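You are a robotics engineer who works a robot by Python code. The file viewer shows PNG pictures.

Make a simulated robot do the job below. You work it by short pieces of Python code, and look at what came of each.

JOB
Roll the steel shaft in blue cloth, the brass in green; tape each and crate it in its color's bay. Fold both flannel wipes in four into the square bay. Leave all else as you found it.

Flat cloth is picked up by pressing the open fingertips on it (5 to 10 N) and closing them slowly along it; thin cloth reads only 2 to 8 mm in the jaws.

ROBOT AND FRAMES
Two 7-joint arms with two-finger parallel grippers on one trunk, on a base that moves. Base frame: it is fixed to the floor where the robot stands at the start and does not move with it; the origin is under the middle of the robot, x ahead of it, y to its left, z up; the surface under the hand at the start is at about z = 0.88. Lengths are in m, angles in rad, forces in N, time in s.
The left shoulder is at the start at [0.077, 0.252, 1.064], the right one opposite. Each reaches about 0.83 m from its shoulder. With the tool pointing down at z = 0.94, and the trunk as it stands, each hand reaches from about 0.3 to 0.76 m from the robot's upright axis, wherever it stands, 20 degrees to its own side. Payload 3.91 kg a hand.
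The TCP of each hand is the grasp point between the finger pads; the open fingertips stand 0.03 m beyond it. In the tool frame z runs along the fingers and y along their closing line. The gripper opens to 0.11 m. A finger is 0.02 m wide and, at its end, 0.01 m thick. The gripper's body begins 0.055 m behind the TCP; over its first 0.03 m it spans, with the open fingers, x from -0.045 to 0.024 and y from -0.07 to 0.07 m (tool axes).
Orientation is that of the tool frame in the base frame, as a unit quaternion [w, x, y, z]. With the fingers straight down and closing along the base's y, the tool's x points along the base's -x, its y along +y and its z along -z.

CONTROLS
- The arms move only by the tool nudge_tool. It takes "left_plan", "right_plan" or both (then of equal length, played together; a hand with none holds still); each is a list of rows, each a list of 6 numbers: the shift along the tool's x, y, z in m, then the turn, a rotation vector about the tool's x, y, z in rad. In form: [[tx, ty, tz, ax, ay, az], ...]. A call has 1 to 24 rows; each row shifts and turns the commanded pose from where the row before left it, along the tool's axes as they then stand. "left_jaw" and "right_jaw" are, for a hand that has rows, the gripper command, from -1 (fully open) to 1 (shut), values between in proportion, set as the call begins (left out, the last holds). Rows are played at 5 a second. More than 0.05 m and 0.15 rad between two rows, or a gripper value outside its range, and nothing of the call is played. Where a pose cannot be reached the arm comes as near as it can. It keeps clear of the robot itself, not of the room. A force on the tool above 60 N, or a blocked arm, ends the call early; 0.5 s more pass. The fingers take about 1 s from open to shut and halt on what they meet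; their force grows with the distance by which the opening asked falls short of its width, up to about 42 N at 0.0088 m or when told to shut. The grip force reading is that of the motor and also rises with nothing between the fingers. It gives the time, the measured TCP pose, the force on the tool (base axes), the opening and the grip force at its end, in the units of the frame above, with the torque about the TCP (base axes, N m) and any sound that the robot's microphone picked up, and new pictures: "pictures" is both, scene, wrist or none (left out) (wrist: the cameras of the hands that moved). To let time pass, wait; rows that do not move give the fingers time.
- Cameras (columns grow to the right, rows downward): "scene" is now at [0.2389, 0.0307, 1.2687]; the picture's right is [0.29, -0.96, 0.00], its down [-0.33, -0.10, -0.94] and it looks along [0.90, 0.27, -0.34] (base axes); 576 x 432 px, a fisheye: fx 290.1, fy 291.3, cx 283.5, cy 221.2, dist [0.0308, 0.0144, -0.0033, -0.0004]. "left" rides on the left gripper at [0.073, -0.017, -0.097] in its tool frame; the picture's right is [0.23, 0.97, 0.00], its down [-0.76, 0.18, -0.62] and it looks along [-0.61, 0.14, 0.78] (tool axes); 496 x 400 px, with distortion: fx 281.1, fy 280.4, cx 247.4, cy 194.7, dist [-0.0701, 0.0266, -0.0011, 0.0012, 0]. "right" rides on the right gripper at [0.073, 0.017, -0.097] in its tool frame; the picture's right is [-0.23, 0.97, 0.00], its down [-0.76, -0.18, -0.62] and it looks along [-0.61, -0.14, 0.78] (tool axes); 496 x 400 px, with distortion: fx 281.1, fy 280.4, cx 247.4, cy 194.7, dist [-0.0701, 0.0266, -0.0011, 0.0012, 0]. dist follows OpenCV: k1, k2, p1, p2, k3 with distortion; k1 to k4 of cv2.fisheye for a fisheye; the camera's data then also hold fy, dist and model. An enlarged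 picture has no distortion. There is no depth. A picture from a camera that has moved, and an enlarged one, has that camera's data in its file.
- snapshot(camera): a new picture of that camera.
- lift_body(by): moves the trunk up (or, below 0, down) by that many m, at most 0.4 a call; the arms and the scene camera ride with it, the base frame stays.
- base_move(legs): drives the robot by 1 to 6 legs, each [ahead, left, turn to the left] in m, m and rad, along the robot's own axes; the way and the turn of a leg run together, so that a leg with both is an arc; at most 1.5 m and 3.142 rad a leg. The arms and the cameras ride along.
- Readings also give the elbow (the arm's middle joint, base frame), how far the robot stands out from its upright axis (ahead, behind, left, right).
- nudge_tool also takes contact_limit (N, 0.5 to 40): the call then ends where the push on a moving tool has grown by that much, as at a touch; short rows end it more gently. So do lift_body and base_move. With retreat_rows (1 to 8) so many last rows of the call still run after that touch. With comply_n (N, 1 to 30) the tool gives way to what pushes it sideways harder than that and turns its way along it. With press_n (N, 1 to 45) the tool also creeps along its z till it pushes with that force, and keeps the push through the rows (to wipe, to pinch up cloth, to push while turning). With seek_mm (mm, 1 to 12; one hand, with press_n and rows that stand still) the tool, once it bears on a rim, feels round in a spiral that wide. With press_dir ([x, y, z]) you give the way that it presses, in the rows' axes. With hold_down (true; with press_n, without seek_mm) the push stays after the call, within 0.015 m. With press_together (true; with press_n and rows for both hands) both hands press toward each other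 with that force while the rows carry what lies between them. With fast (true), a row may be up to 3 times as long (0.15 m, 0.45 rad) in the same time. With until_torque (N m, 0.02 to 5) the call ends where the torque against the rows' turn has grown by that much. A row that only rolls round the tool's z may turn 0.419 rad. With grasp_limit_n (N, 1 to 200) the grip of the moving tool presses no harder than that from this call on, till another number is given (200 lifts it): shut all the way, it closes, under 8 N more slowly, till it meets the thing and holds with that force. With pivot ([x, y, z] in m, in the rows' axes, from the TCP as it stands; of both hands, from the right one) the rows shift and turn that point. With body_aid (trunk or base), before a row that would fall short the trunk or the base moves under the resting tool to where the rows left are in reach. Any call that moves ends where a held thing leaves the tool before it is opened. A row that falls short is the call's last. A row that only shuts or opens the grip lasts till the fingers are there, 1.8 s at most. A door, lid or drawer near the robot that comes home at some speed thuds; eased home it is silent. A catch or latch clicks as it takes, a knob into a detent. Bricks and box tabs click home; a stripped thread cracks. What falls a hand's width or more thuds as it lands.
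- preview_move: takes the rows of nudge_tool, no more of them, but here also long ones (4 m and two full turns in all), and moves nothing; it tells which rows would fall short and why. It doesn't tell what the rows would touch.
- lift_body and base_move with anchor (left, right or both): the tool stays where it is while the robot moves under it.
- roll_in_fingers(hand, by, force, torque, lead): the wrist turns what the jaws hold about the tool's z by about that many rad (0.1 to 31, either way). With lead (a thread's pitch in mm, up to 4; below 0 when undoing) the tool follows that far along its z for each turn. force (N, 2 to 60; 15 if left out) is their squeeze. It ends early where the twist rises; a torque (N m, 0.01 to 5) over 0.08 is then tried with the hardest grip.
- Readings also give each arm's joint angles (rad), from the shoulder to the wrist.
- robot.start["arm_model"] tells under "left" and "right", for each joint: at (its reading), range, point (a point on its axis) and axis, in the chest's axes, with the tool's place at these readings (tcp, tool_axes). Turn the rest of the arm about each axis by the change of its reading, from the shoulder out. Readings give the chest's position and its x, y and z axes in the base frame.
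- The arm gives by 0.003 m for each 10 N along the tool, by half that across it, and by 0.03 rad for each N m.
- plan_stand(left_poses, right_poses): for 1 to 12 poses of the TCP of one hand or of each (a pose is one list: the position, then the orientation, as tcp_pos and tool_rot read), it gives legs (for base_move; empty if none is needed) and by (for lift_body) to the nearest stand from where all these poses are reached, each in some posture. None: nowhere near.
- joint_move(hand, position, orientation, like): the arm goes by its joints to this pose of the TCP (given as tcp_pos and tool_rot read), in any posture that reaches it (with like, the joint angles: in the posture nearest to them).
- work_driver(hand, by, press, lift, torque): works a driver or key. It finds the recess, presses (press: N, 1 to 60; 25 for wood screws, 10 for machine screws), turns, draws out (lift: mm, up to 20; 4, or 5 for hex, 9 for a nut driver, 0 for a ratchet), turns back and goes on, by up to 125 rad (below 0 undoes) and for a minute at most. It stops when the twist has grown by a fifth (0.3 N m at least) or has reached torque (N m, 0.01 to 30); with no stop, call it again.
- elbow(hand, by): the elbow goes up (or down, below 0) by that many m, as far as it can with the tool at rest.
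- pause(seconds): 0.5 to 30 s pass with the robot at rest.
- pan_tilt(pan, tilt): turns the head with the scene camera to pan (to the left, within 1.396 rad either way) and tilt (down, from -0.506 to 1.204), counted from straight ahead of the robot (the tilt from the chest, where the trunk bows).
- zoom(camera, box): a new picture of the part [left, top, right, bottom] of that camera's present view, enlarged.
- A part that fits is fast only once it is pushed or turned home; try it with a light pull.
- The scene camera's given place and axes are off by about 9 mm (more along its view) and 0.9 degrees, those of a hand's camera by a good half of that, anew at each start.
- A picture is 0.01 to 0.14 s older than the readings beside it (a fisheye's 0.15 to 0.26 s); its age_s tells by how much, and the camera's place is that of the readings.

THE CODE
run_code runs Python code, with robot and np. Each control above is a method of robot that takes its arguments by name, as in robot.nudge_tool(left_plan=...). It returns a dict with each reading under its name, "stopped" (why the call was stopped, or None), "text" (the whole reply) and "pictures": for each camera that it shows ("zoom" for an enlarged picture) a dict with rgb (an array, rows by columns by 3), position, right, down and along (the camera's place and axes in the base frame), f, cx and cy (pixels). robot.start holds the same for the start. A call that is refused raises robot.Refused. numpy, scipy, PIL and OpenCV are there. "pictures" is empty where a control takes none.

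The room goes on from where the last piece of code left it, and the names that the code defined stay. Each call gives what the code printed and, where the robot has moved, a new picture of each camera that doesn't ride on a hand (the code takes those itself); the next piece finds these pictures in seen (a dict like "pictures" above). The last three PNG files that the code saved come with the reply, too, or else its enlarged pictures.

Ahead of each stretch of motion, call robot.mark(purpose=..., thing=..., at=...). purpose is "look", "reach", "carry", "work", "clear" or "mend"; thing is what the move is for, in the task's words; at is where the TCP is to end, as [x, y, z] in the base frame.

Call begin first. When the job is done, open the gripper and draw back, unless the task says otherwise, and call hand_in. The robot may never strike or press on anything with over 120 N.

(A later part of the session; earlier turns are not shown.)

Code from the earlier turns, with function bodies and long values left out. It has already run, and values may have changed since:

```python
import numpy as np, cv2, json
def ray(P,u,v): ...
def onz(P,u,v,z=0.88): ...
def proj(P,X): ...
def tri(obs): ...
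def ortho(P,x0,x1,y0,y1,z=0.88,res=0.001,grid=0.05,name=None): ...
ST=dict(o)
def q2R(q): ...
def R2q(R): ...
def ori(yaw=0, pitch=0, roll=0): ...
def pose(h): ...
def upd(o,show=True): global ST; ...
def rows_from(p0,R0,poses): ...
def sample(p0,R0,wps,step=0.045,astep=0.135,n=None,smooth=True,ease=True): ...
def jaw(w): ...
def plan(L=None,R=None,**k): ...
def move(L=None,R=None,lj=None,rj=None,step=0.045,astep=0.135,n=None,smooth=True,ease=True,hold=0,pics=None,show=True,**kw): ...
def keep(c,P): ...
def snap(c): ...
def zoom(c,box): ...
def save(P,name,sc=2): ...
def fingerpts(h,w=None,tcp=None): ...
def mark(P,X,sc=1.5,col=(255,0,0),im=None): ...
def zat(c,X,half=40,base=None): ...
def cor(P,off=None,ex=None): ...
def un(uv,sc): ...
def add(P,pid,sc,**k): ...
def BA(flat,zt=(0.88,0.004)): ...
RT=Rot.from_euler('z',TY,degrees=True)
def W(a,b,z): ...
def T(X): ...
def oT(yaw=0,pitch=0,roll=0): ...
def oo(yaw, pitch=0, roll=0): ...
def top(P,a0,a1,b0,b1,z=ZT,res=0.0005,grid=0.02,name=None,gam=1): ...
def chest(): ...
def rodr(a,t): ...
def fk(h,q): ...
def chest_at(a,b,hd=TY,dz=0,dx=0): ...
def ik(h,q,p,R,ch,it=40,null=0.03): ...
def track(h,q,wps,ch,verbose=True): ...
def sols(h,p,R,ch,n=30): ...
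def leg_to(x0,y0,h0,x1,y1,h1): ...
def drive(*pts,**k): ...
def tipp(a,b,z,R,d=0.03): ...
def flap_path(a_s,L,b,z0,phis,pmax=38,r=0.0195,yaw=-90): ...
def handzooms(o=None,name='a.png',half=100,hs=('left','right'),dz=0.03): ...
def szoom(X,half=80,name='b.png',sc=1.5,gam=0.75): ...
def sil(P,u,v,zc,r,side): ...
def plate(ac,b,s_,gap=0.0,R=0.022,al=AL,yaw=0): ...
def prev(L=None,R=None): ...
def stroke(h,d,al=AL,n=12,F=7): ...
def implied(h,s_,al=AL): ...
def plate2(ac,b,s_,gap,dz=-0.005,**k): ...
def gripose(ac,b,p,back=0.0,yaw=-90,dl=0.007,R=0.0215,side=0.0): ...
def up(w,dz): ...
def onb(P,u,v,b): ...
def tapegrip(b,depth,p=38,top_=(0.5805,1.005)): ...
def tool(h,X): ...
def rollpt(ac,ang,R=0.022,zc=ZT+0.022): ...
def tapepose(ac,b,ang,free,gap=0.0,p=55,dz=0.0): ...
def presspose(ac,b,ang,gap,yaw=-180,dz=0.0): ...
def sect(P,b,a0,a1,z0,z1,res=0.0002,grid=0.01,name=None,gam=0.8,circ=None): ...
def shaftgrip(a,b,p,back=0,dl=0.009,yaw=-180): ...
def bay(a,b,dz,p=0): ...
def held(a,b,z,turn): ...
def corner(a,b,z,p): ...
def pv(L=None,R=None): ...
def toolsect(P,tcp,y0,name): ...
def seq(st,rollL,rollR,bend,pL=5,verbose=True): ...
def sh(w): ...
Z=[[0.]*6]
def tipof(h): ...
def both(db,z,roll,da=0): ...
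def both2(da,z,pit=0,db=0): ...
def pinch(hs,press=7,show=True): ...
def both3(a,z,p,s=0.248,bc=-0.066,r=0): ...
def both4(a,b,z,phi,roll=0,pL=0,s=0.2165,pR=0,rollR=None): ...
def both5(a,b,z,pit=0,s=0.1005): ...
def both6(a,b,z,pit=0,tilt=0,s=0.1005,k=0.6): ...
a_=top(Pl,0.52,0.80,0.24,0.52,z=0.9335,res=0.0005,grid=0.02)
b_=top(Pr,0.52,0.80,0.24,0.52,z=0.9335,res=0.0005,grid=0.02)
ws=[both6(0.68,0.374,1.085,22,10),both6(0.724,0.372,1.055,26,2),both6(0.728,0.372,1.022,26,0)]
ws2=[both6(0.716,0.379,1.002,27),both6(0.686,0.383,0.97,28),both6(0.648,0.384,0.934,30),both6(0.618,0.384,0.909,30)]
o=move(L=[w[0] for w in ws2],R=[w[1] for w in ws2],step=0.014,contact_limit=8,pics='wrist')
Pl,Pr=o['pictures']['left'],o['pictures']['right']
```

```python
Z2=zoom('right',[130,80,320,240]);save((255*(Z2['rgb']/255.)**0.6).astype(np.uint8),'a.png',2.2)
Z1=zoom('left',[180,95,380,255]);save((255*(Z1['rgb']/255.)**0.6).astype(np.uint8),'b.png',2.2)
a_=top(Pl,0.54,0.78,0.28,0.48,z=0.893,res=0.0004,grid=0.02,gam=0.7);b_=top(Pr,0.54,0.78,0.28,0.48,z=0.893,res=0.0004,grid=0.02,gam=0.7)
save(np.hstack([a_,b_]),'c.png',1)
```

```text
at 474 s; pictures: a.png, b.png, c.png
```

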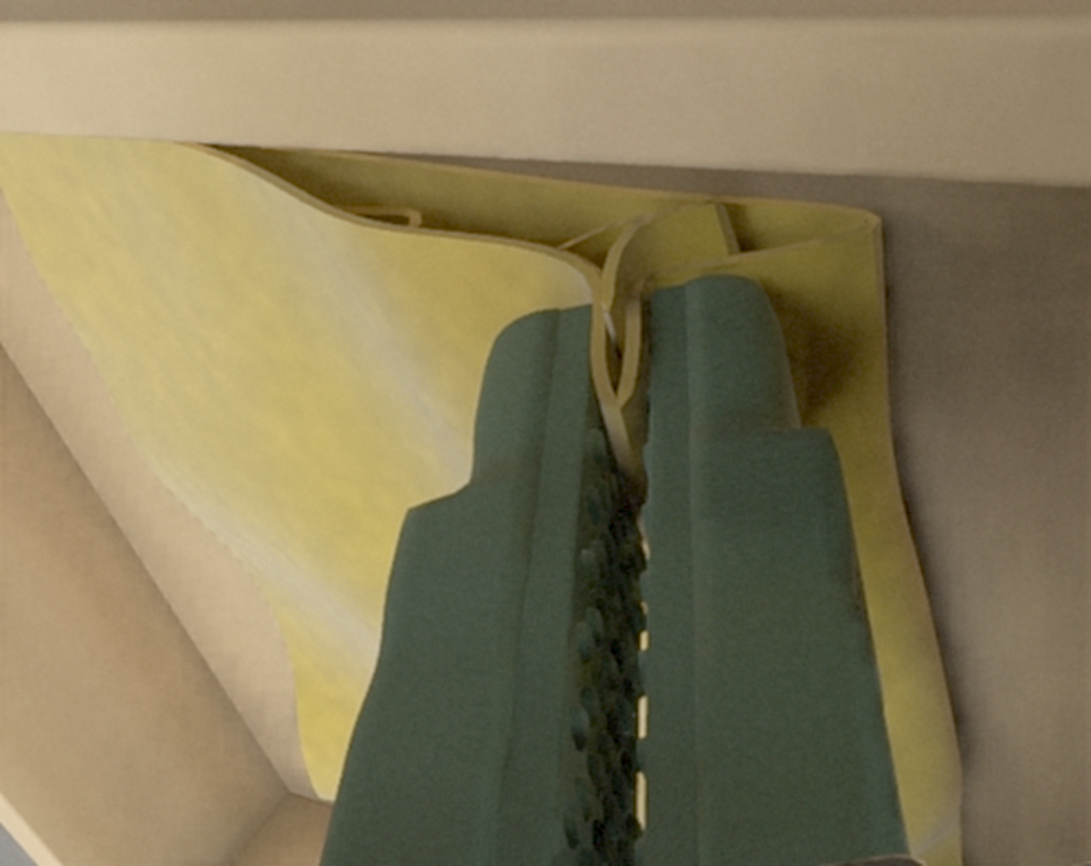

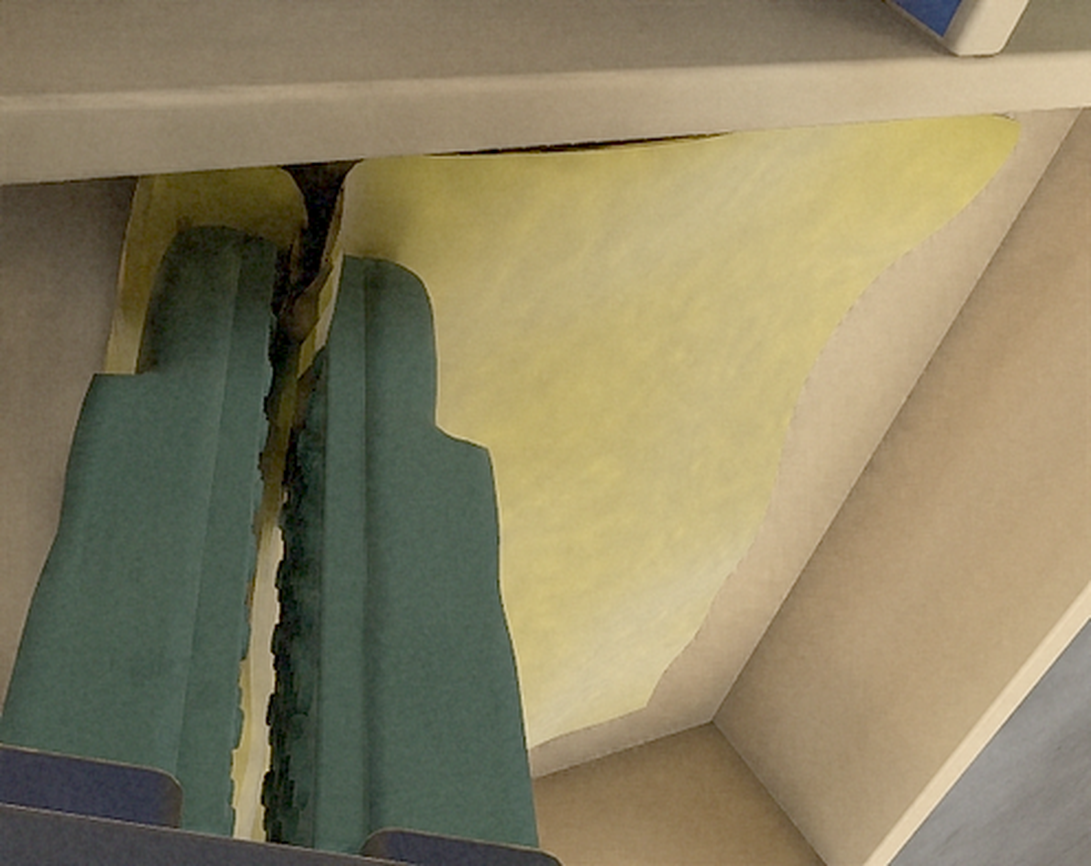

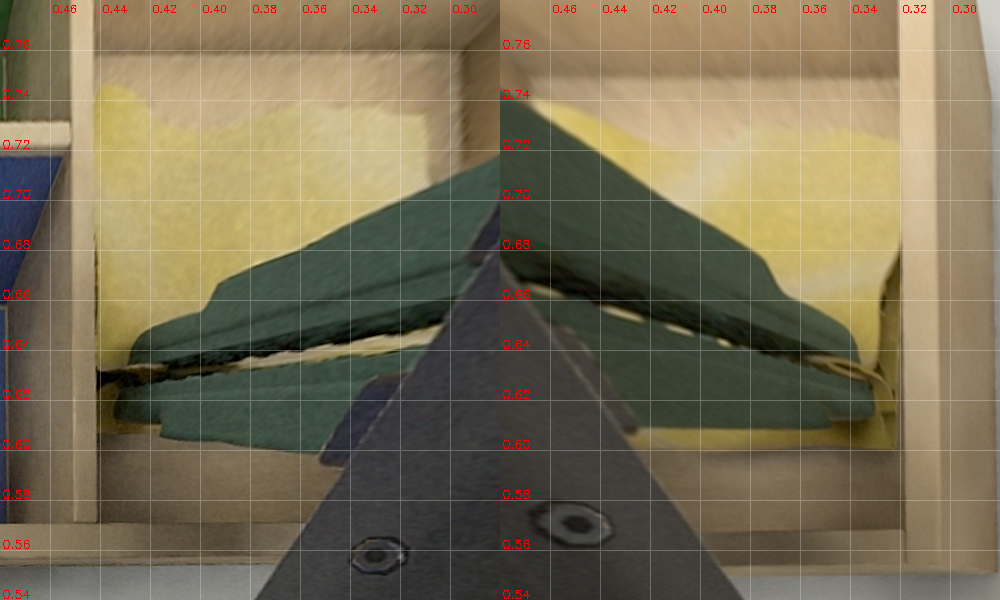

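```python
up_=[both6(0.635,0.384,0.95,30),both6(0.685,0.383,1.02,31),both6(0.74,0.382,1.068,37),both6(0.79,0.381,1.062,44),both6(0.797,0.381,1.035,44)]
dn_=[both6(0.77,0.381,1.015,41),both6(0.72,0.382,0.99,35),both6(0.67,0.383,0.958,30),both6(0.63,0.384,0.925,25),both6(0.608,0.384,0.909,22)]
prev([w[0] for w in up_+dn_],[w[1] for w in up_+dn_])
ch=chest()
for h,i in(('left',0),('right',1)): track(h,ST[h+'_joint angles'],[w[i] for w in up_+dn_],ch)
```

```text
every row is in reach
left  [ 2.31  0.45 -1.58  1.69  1.27 -1.37 -0.31] err 0.000 marg 0.64 elb [0.4  0.74 1.12]
left  [ 2.37  0.35 -1.49  1.4   1.34 -1.42 -0.52] err 0.000 marg 0.58 elb [0.41 0.7  1.14]
left  [ 2.4   0.25 -1.45  1.14  1.28 -1.38 -0.68] err 0.000 marg 0.57 elb [0.41 0.67 1.16]
left  [ 2.35  0.19 -1.44  0.99  1.16 -1.23 -0.75] err 0.000 marg 0.59 elb [0.42 0.65 1.14]
left  [ 2.3   0.19 -1.44  0.99  1.12 -1.2  -0.74] err 0.000 marg 0.59 elb [0.42 0.65 1.12]
left  [ 2.27  0.25 -1.44  1.14  1.12 -1.26 -0.67] err 0.000 marg 0.65 elb [0.42 0.67 1.12]
left  [ 2.24  0.32 -1.42  1.34  1.16 -1.38 -0.57] err 0.000 marg 0.63 elb [0.42 0.69 1.11]
left  [ 2.21  0.39 -1.43  1.53  1.2  -1.44 -0.45] err 0.000 marg 0.57 elb [0.41 0.72 1.1 ]
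left  [ 2.18  0.44 -1.46  1.65  1.25 -1.46 -0.36] err 0.000 marg 0.54 elb [0.41 0.73 1.08]
left  [ 2.17  0.45 -1.48  1.71  1.28 -1.47 -0.32] err 0.000 marg 0.54 elb [0.41 0.74 1.08]
right  [ 2.2   0.34 -1.45  1.62 -1.96  1.46  2.81] err 0.000 marg 0.19 elb [0.41 0.03 1.09]
right  [ 2.28  0.25 -1.35  1.33 -1.91  1.5   2.6 ] err 0.000 marg 0.40 elb [0.41 0.06 1.12]
right  [ 2.34  0.15 -1.34  1.06 -1.95  1.41  2.44] err 0.000 marg 0.55 elb [0.41 0.09 1.14]
right  [ 2.32  0.09 -1.38  0.9  -2.03  1.24  2.37] err 0.000 marg 0.49 elb [0.42 0.11 1.13]
right  [ 2.28  0.09 -1.4   0.9  -2.05  1.2   2.38] err 0.000 marg 0.49 elb [0.42 0.11 1.12]
right  [ 2.26  0.16 -1.41  1.06 -2.04  1.26  2.46] err 0.000 marg 0.54 elb [0.42 0.09 1.11]
right  [ 2.22  0.23 -1.39  1.27 -2.01  1.38  2.57] err 0.000 marg 0.43 elb [0.42 0.07 1.1 ]
right  [ 2.16  0.29 -1.37  1.46 -1.99  1.47  2.68] err 0.000 marg 0.32 elb [0.42 0.05 1.08]
right  [ 2.09  0.32 -1.35  1.58 -1.98  1.53  2.76] err 0.000 marg 0.24 elb [0.41 0.04 1.06]
right  [ 2.06  0.34 -1.34  1.64 -1.96  1.56  2.8 ] err 0.000 marg 0.20 elb [0.41 0.03 1.05]
at 474 s; pictures: scene
```

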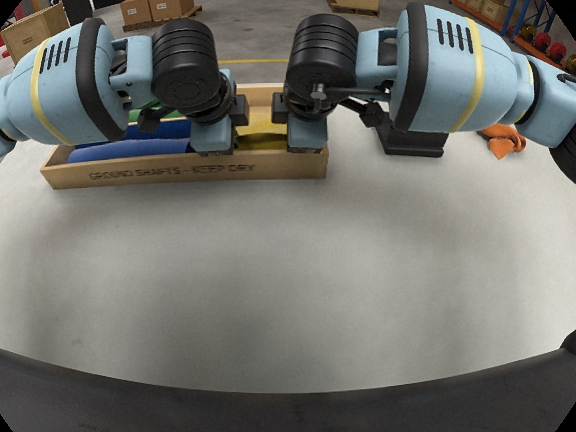

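```python
robot.mark(purpose='mend',thing='yellow flannel wipe',at=list(map(float,dn_[-1][0][0])))
o=move(L=[w[0] for w in up_],R=[w[1] for w in up_],step=0.02,pics='wrist')
Pl,Pr=o['pictures']['left'],o['pictures']['right'];print(tipof('left'),tipof('right'))
save((255*(np.hstack([Pl['rgb'],Pr['rgb']])/255.)**0.7).astype(np.uint8),'a.png',1.5)
szoom(W(0.77,0.38,0.96),60,'b.png',1.3)
```

```text
t 477.4 stop: None
  left [0.7313 0.5061 1.0584] z [ 0.7  -0.03 -0.71] y [0.71 0.07 0.7 ] F [-0.4, -0.6, 0.0] w 0.0038 g 25.7
  right [0.7416 0.4006 1.0562] z [ 0.68  0.17 -0.72] y [-0.72 -0.08 -0.69] F [-0.4, 1.0, -0.1] w 0.0037 g 24.4
  > left joints allow a turn about the tool's z of: [2.269, -3.84]
  > right joints allow a turn about the tool's z of: [0.524, -5.411]
[0.7973 0.4308 1.037 ] [0.7973 0.3308 1.0347]
at 478 s; pictures: scene, a.png, b.png
```

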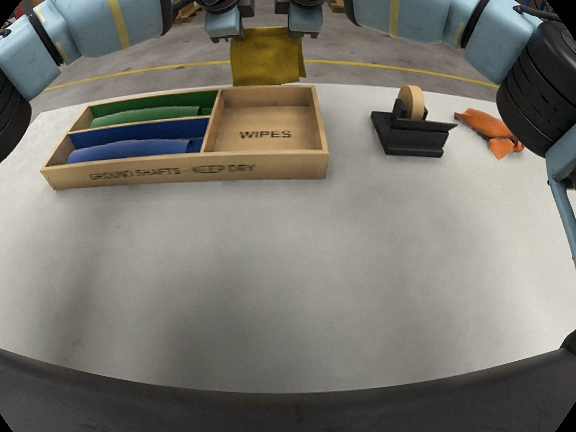

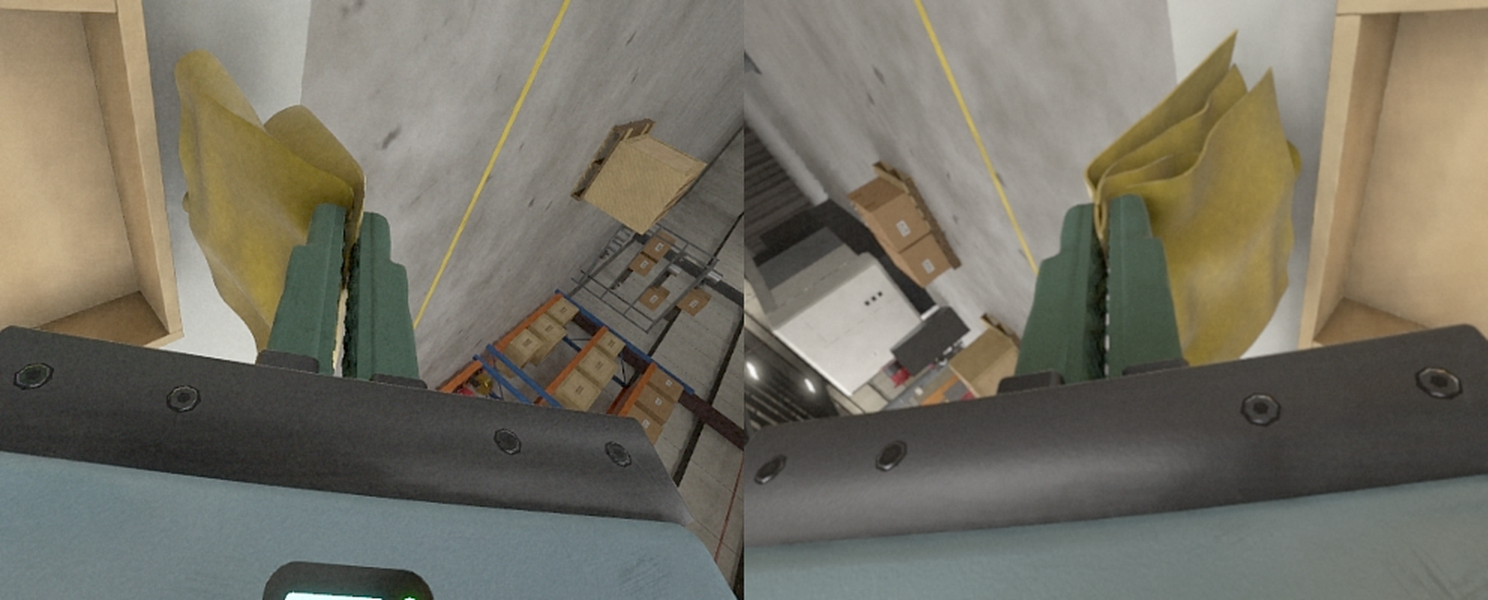

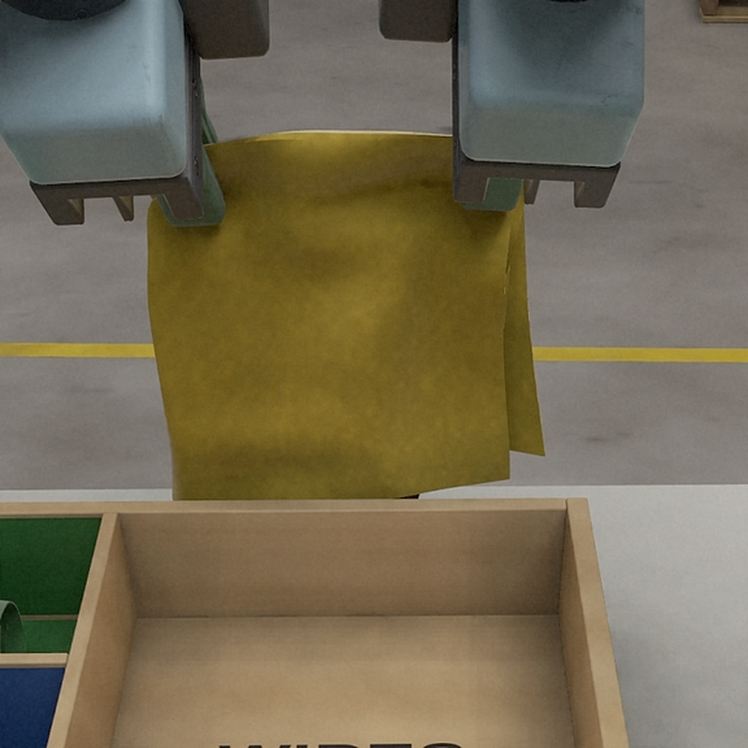

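```python
dn_=[both6(0.782,0.381,1.014,42),both6(0.73,0.382,0.99,36),both6(0.672,0.383,0.958,30),both6(0.63,0.384,0.926,25),both6(0.609,0.384,0.909,22)]
o=move(L=[w[0] for w in dn_],R=[w[1] for w in dn_],step=0.016,contact_limit=8,pics='wrist')
Pl,Pr=o['pictures']['left'],o['pictures']['right'];print(tipof('left'),tipof('right'))
Z2=zoom('right',[130,80,320,240]);Z1=zoom('left',[180,95,370,255])
save((255*(np.hstack([Z1['rgb'],Z2['rgb']])/255.)**0.6).astype(np.uint8),'a.png',1.5)
a_=top(Pl,0.54,0.78,0.28,0.48,z=0.893,res=0.0004,grid=0.02,gam=0.7);b_=top(Pr,0.54,0.78,0.28,0.48,z=0.893,res=0.0004,grid=0.02,gam=0.7)
save(np.hstack([a_,b_]),'c.png',1)
szoom(W(0.68,0.38,0.92),70,'b.png',1.3)
```

```text
t 487.7 stop: None
  left [0.5522 0.4919 0.9386] z [ 0.38 -0.05 -0.92] y [0.92 0.09 0.38] F [0.3, -0.8, 0.0] w 0.0038 g 25.3
  right [0.5649 0.3873 0.937 ] z [ 0.36  0.14 -0.92] y [-0.92 -0.08 -0.38] F [0.0, 0.1, 0.0] w 0.0037 g 25.0
  > left joints allow a turn about the tool's z of: [2.618, -3.316]
  > right joints allow a turn about the tool's z of: [0.175, -5.76]
[0.608  0.4341 0.9109] [0.6106 0.3346 0.9094]
at 488 s; pictures: scene, a.png, c.png, b.png
```

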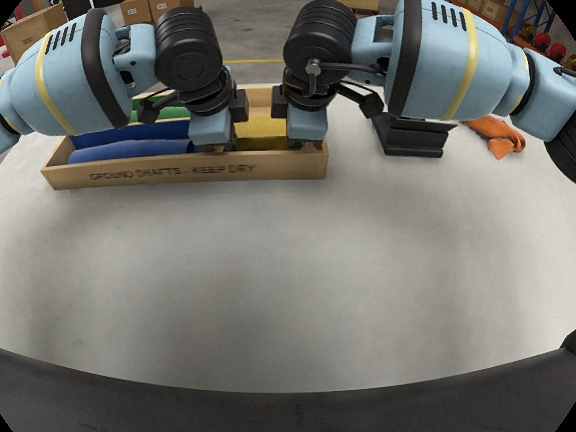

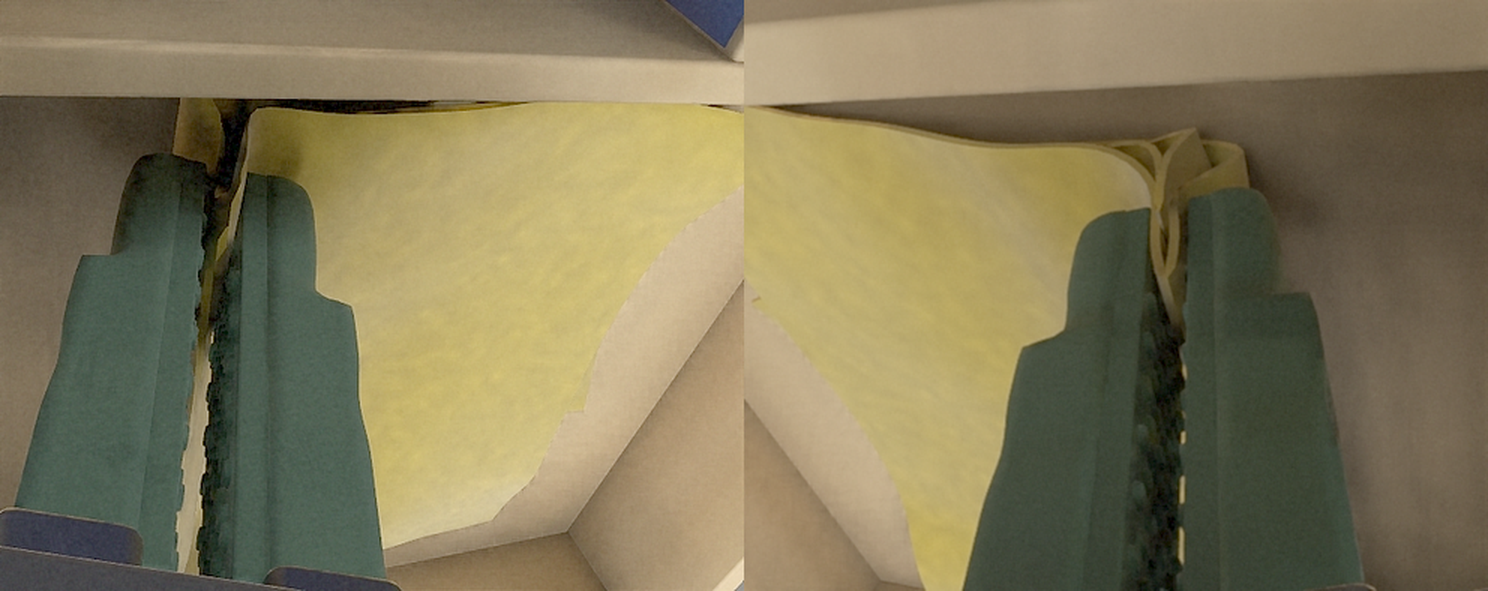

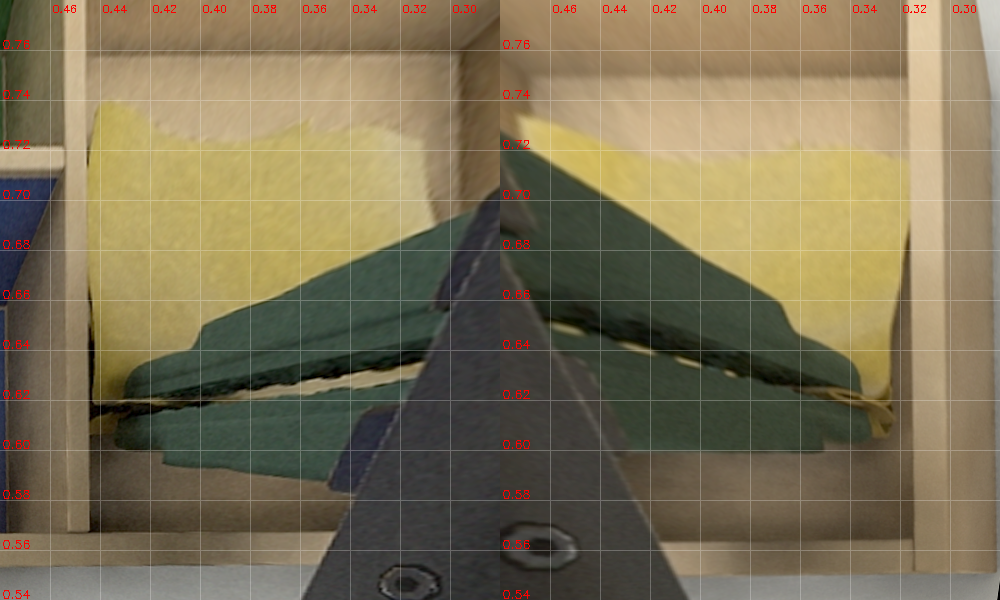

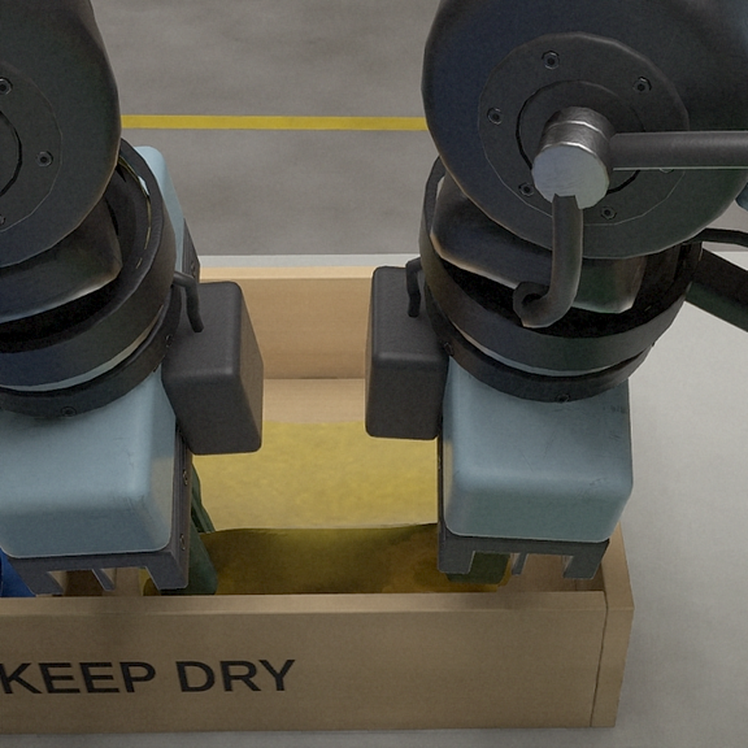

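```python
robot.mark(purpose='clear',thing='yellow flannel wipe',at=list(map(float,both6(0.60,0.384,0.99,20,s=0.13)[0][0])))
l,r=both6(0.610,0.384,0.910,24)
o=move(L=[l],R=[r],lj=jaw(0.018),rj=jaw(0.018),n=2,hold=1,grasp_limit_n=200,show=False)
ws=[both6(0.600,0.384,0.932,25),both6(0.588,0.384,0.955,24),both6(0.60,0.384,0.99,20,s=0.13)]
o=move(L=[w[0] for w in ws],R=[w[1] for w in ws],step=0.014,pics='wrist')
Pl,Pr=o['pictures']['left'],o['pictures']['right']
save((255*(np.hstack([Pl['rgb'],Pr['rgb']])/255.)**0.9).astype(np.uint8),'a.png',1.5)
a_=top(Pl,0.54,0.78,0.28,0.48,z=0.896,res=0.0004,grid=0.02);b_=top(Pr,0.54,0.78,0.28,0.48,z=0.896,res=0.0004,grid=0.02)
save(np.hstack([a_,b_]),'c.png',1)
szoom(W(0.66,0.38,0.90),60,'b.png',1.3,1)
```

```text
t 490.7 stop: None
  left [0.544  0.5054 1.0195] z [ 0.35 -0.06 -0.94] y [0.94 0.09 0.34] F [-0.4, -0.4, 0.3] w 0.0178 g 0.2
  right [0.557  0.3712 1.0182] z [ 0.33  0.14 -0.93] y [-0.93 -0.09 -0.35] F [-0.3, 0.2, -0.2] w 0.0178 g 0.0
  > left joints allow a turn about the tool's z of: [2.618, -3.316]
  > right joints allow a turn about the tool's z of: [0.175, -5.76]
at 491 s; pictures: scene, a.png, c.png, b.png
```

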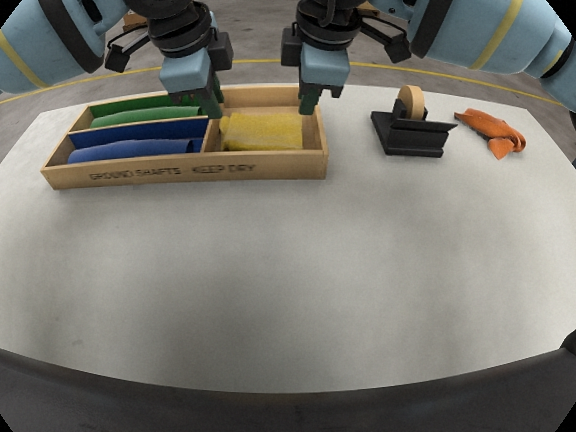

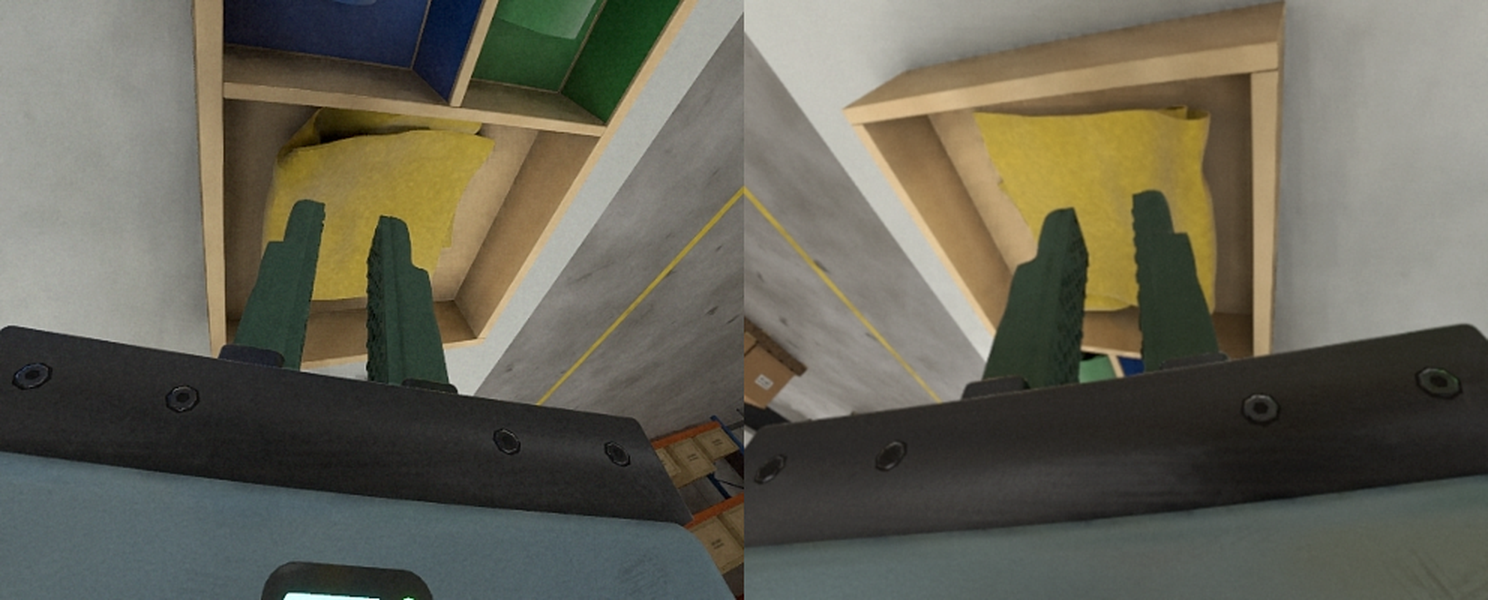

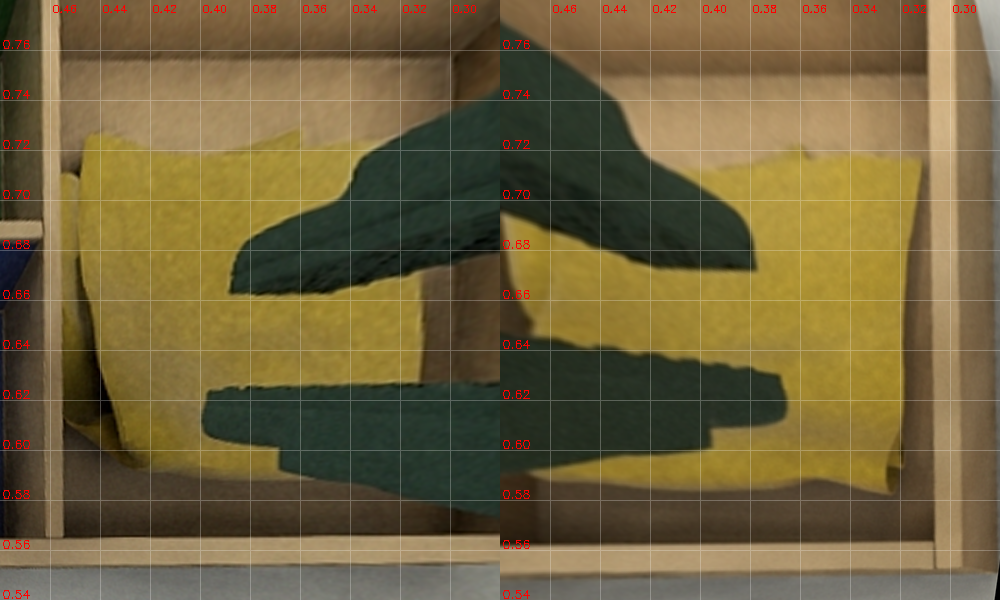

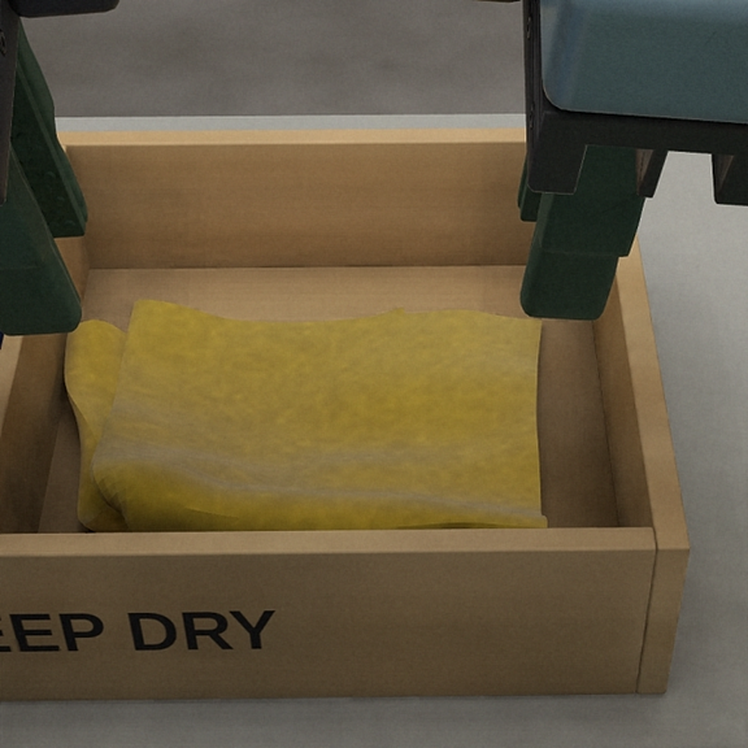

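```python
Qr=oo(-270,16,6)
def lowcorner(Q,w=0.0):
    pts=np.array([[sx*0.009,sy*(w/2+0.0085),0.03] for sx in(-1,1) for sy in(-1,1)]);v=Q.apply(pts);return v[np.argmin(v[:,2])]
def atcorner(a,b,z,Q): return (W(a,b,z)-lowcorner(Q),Q)
Rr=[tipp(0.67,0.35,0.975,oo(-270,19,6)),atcorner(0.725,0.363,0.935,Qr),atcorner(0.726,0.364,0.908,Qr)]
L=[tipp(0.61,0.47,1.0,oo(-90,18,-7)),tipp(0.63,0.49,1.005,oo(-90,16,-9)),tipp(0.635,0.495,1.005,oo(-90,16,-10))]
if prev(L+[L[-1]]*2,Rr+[atcorner(0.726,0.364,0.89,Qr),atcorner(0.733,0.33,0.89,Qr)]):
    robot.mark(purpose='mend',thing='yellow flannel wipe',at=list(map(float,Rr[-1][0])))
    o=move(L=L,R=Rr,rj=1,step=0.025,pics='wrist')
    Pl,Pr=o['pictures']['left'],o['pictures']['right']
    Z1=zat('right',W(0.722,0.36,0.895),60,Pr);Z2=zat('left',W(0.722,0.36,0.895),45,Pl)
    a_=top(Z2,0.69,0.76,0.31,0.41,z=0.894,res=0.00015,grid=0.01,gam=0.8);b_=top(Z1,0.69,0.76,0.31,0.41,z=0.894,res=0.00015,grid=0.01,gam=0.8)
    save(np.hstack([a_,b_]),'c.png',1)
    H=min(Z1['rgb'].shape[0],Z2['rgb'].shape[0]);save(np.hstack([Z2['rgb'][:H],Z1['rgb'][:H]]),'a.png',1.4)
    p,Q=pose('right');print(T(p+lowcorner(Q)))
```

```text
every row is in reach
t 493.0 stop: None
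  left [0.5755 0.5585 1.0339] z [ 0.29 -0.14 -0.95] y [0.96 0.09 0.28] F [-0.2, -0.2, -0.3] w 0.0178 g 0.0
  right [0.6864 0.4375 0.9396] z [ 0.26  0.13 -0.96] y [-0.96 -0.09 -0.27] F [-0.2, -0.2, 0.0] w 0.0 g 32.8
  > left joints allow a turn about the tool's z of: [2.269, -3.665]
  > right joints allow a turn about the tool's z of: [0.698, -5.236]
[0.7253 0.3639 0.9077]
at 493 s; pictures: scene, c.png, a.png
```

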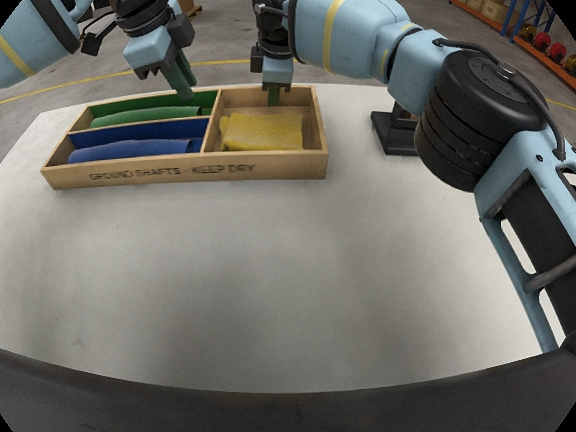

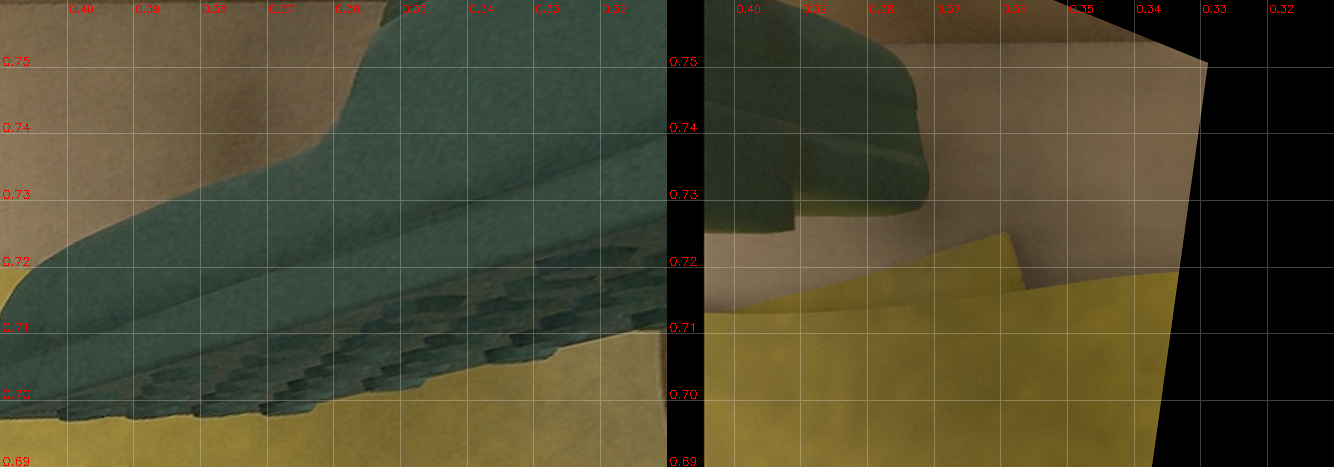

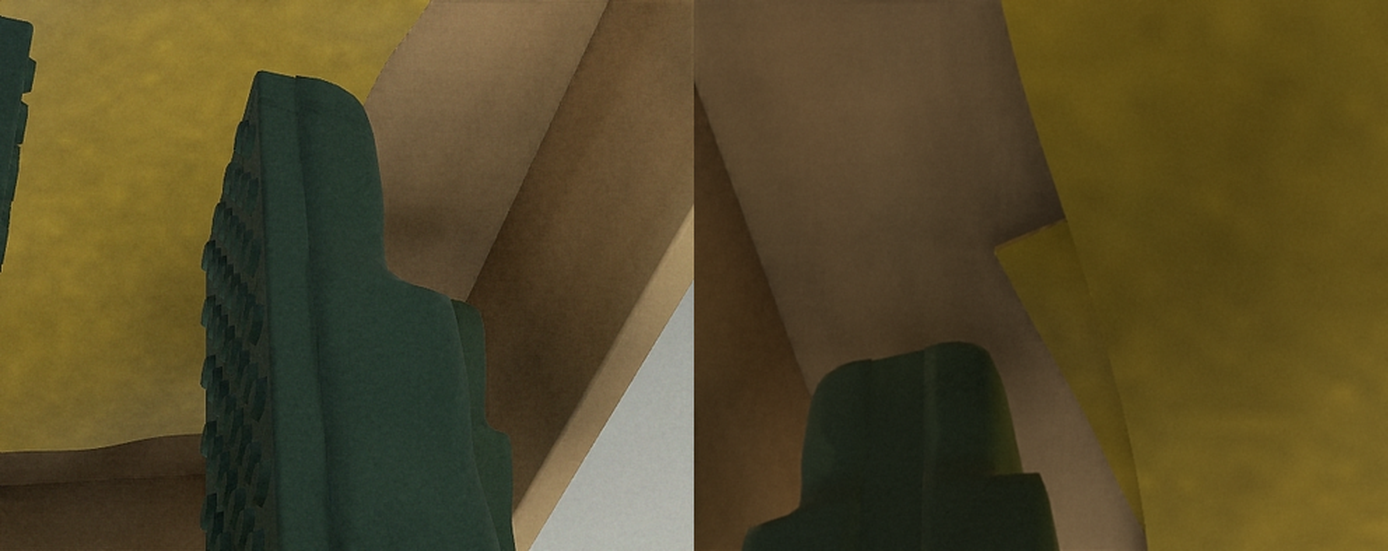

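```python
o=move(R=[atcorner(0.7205,0.361,0.901,Qr),atcorner(0.7205,0.361,0.896,Qr)],step=0.006,contact_limit=4,show=False)
dn=[float(x) for x in pose('right')[1].inv().apply([0,0,-1])]
o=upd(robot.nudge_tool(right_plan=Z*4,press_n=2.5,press_dir=dn))
p,Q=pose('right');print(T(p+lowcorner(Q)))
if o['right_wrist_force'][2]>1.2:
    d=Q.inv().apply(RT.apply([0.007/7,-0.031/7,0]))
    o=upd(robot.nudge_tool(right_plan=[[*map(float,d),0,0,0]]*7,press_n=2.5,press_dir=dn,pictures='wrist'))
    p,Q=pose('right');print(T(p+lowcorner(Q)))
Pr=snap('right');Z1=zat('right',W(0.722,0.34,0.895),90,Pr);save(Z1,'a.png',1.6)
szoom(W(0.69,0.38,0.90),55,'b.png',1.3,1)
```

```text
t 495.2 stop: None
  left [0.5754 0.5583 1.0337] z [ 0.29 -0.14 -0.95] y [0.96 0.09 0.28] F [-0.4, -0.1, -0.3] w 0.0178 g 0.1
  right [0.6827 0.4339 0.9238] z [ 0.26  0.13 -0.96] y [-0.96 -0.1  -0.27] F [-0.5, -0.1, -0.1] w 0.0 g 31.9
  > right joints allow a turn about the tool's z of: [0.698, -5.236]
[0.7215 0.3607 0.8919]
at 495 s; pictures: scene, a.png, b.png
```

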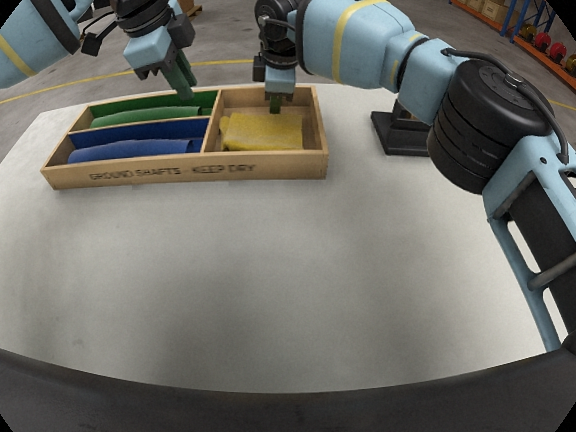

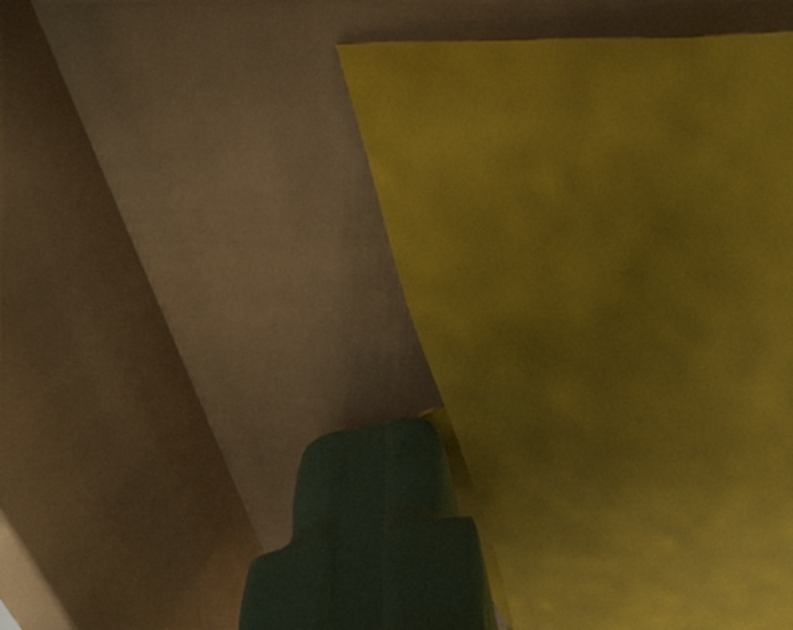

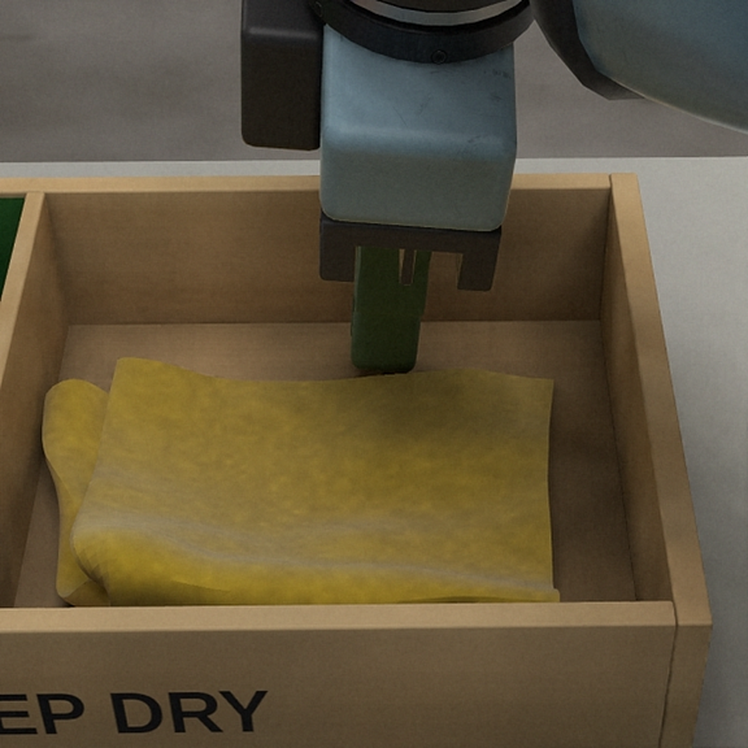

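```python
o=upd(robot.nudge_tool(right_plan=Z*6,press_n=2.5,press_dir=dn))
p,Q=pose('right');print(T(p+lowcorner(Q)))
if o['right_wrist_force'][2]>1.2:
    d=Q.inv().apply(RT.apply([0.007/7,-0.031/7,0]))
    o=upd(robot.nudge_tool(right_plan=[[*map(float,d),0,0,0]]*7,press_n=2.5,press_dir=dn,pictures='wrist'))
    p,Q=pose('right');print(T(p+lowcorner(Q)))
Pr=snap('right');Z1=zat('right',W(0.722,0.34,0.895),90,Pr);save((255*(Z1['rgb']/255.)**0.6).astype(np.uint8),'a.png',1.6)
szoom(W(0.69,0.38,0.90),55,'b.png',1.3,0.9)
```

```text
t 496.6 stop: None
  left [0.5752 0.5583 1.0338] z [ 0.29 -0.14 -0.95] y [0.96 0.09 0.28] F [-0.2, -0.3, -0.3] w 0.0178 g 0.1
  right [0.6823 0.4338 0.921 ] z [ 0.26  0.13 -0.96] y [-0.96 -0.1  -0.28] F [0.1, 0.3, 2.1] w 0.0 g 32.8
  > right joints allow a turn about the tool's z of: [0.698, -5.236]
[0.7211 0.3606 0.8891]
t 498.5 stop: None
  left [0.5752 0.5583 1.0338] z [ 0.29 -0.14 -0.95] y [0.96 0.09 0.28] F [-0.2, -0.3, 0.0] w 0.0178 g 0.1
  right [0.6916 0.404  0.9213] z [ 0.26  0.13 -0.96] y [-0.96 -0.1  -0.27] F [-0.8, 0.0, 2.4] w 0.0 g 32.6
  > right joints allow a turn about the tool's z of: [0.698, -5.236]
[0.7274 0.3301 0.8894]
at 498 s; pictures: scene, a.png, b.png
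```

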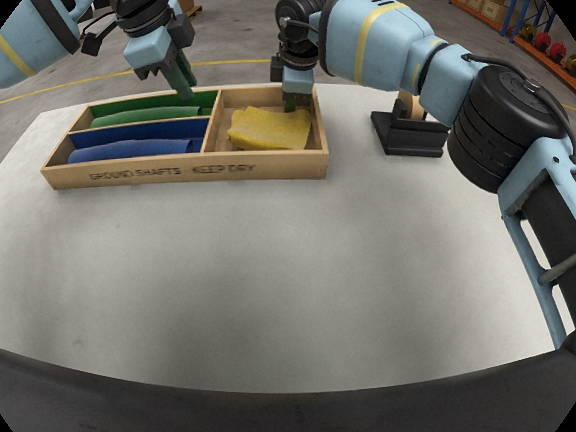

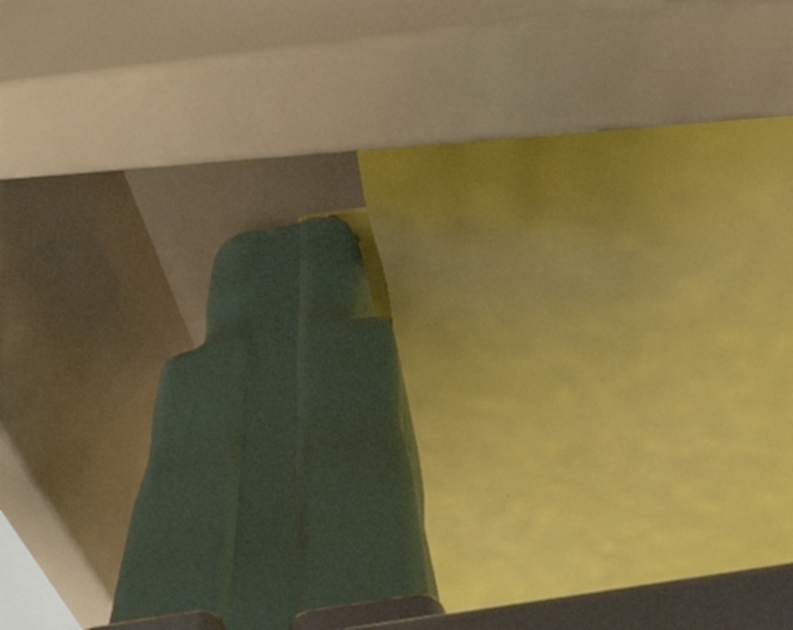

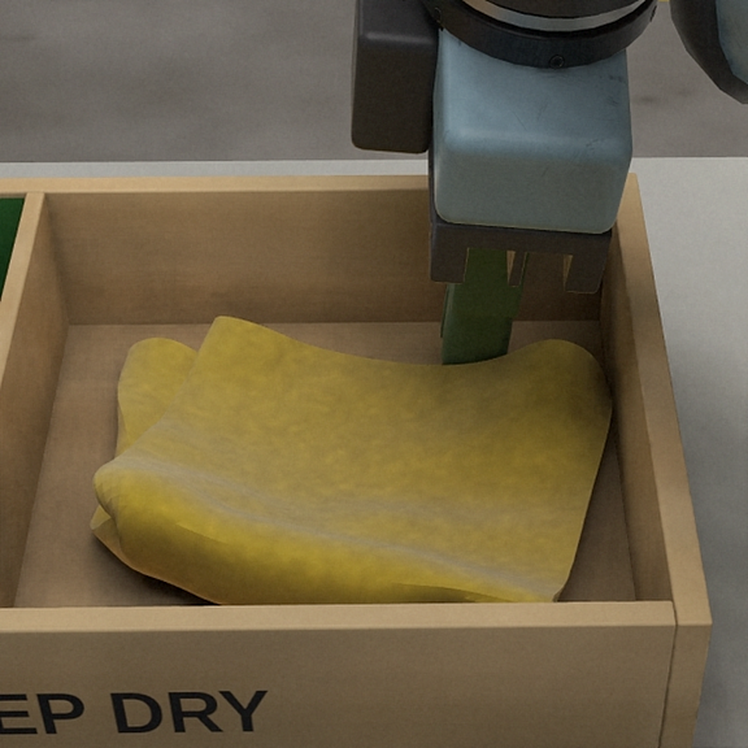

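```python
Pl=snap('left');save(Pl,'l.png',1.8)
Zs=zat('scene',W(0.67,0.38,0.90),60)
a_=top(Pl,0.55,0.78,0.28,0.48,z=0.896,res=0.0004,grid=0.02);b_=top(Zs,0.55,0.78,0.28,0.48,z=0.896,res=0.0004,grid=0.02)
save(np.hstack([a_,b_]),'c.png',1.3)
Pr=snap('right');save((255*(Pr['rgb']/255.)**0.6).astype(np.uint8),'r.png',1.8)
```

```text
at 498 s; pictures: l.png, c.png, r.png
```

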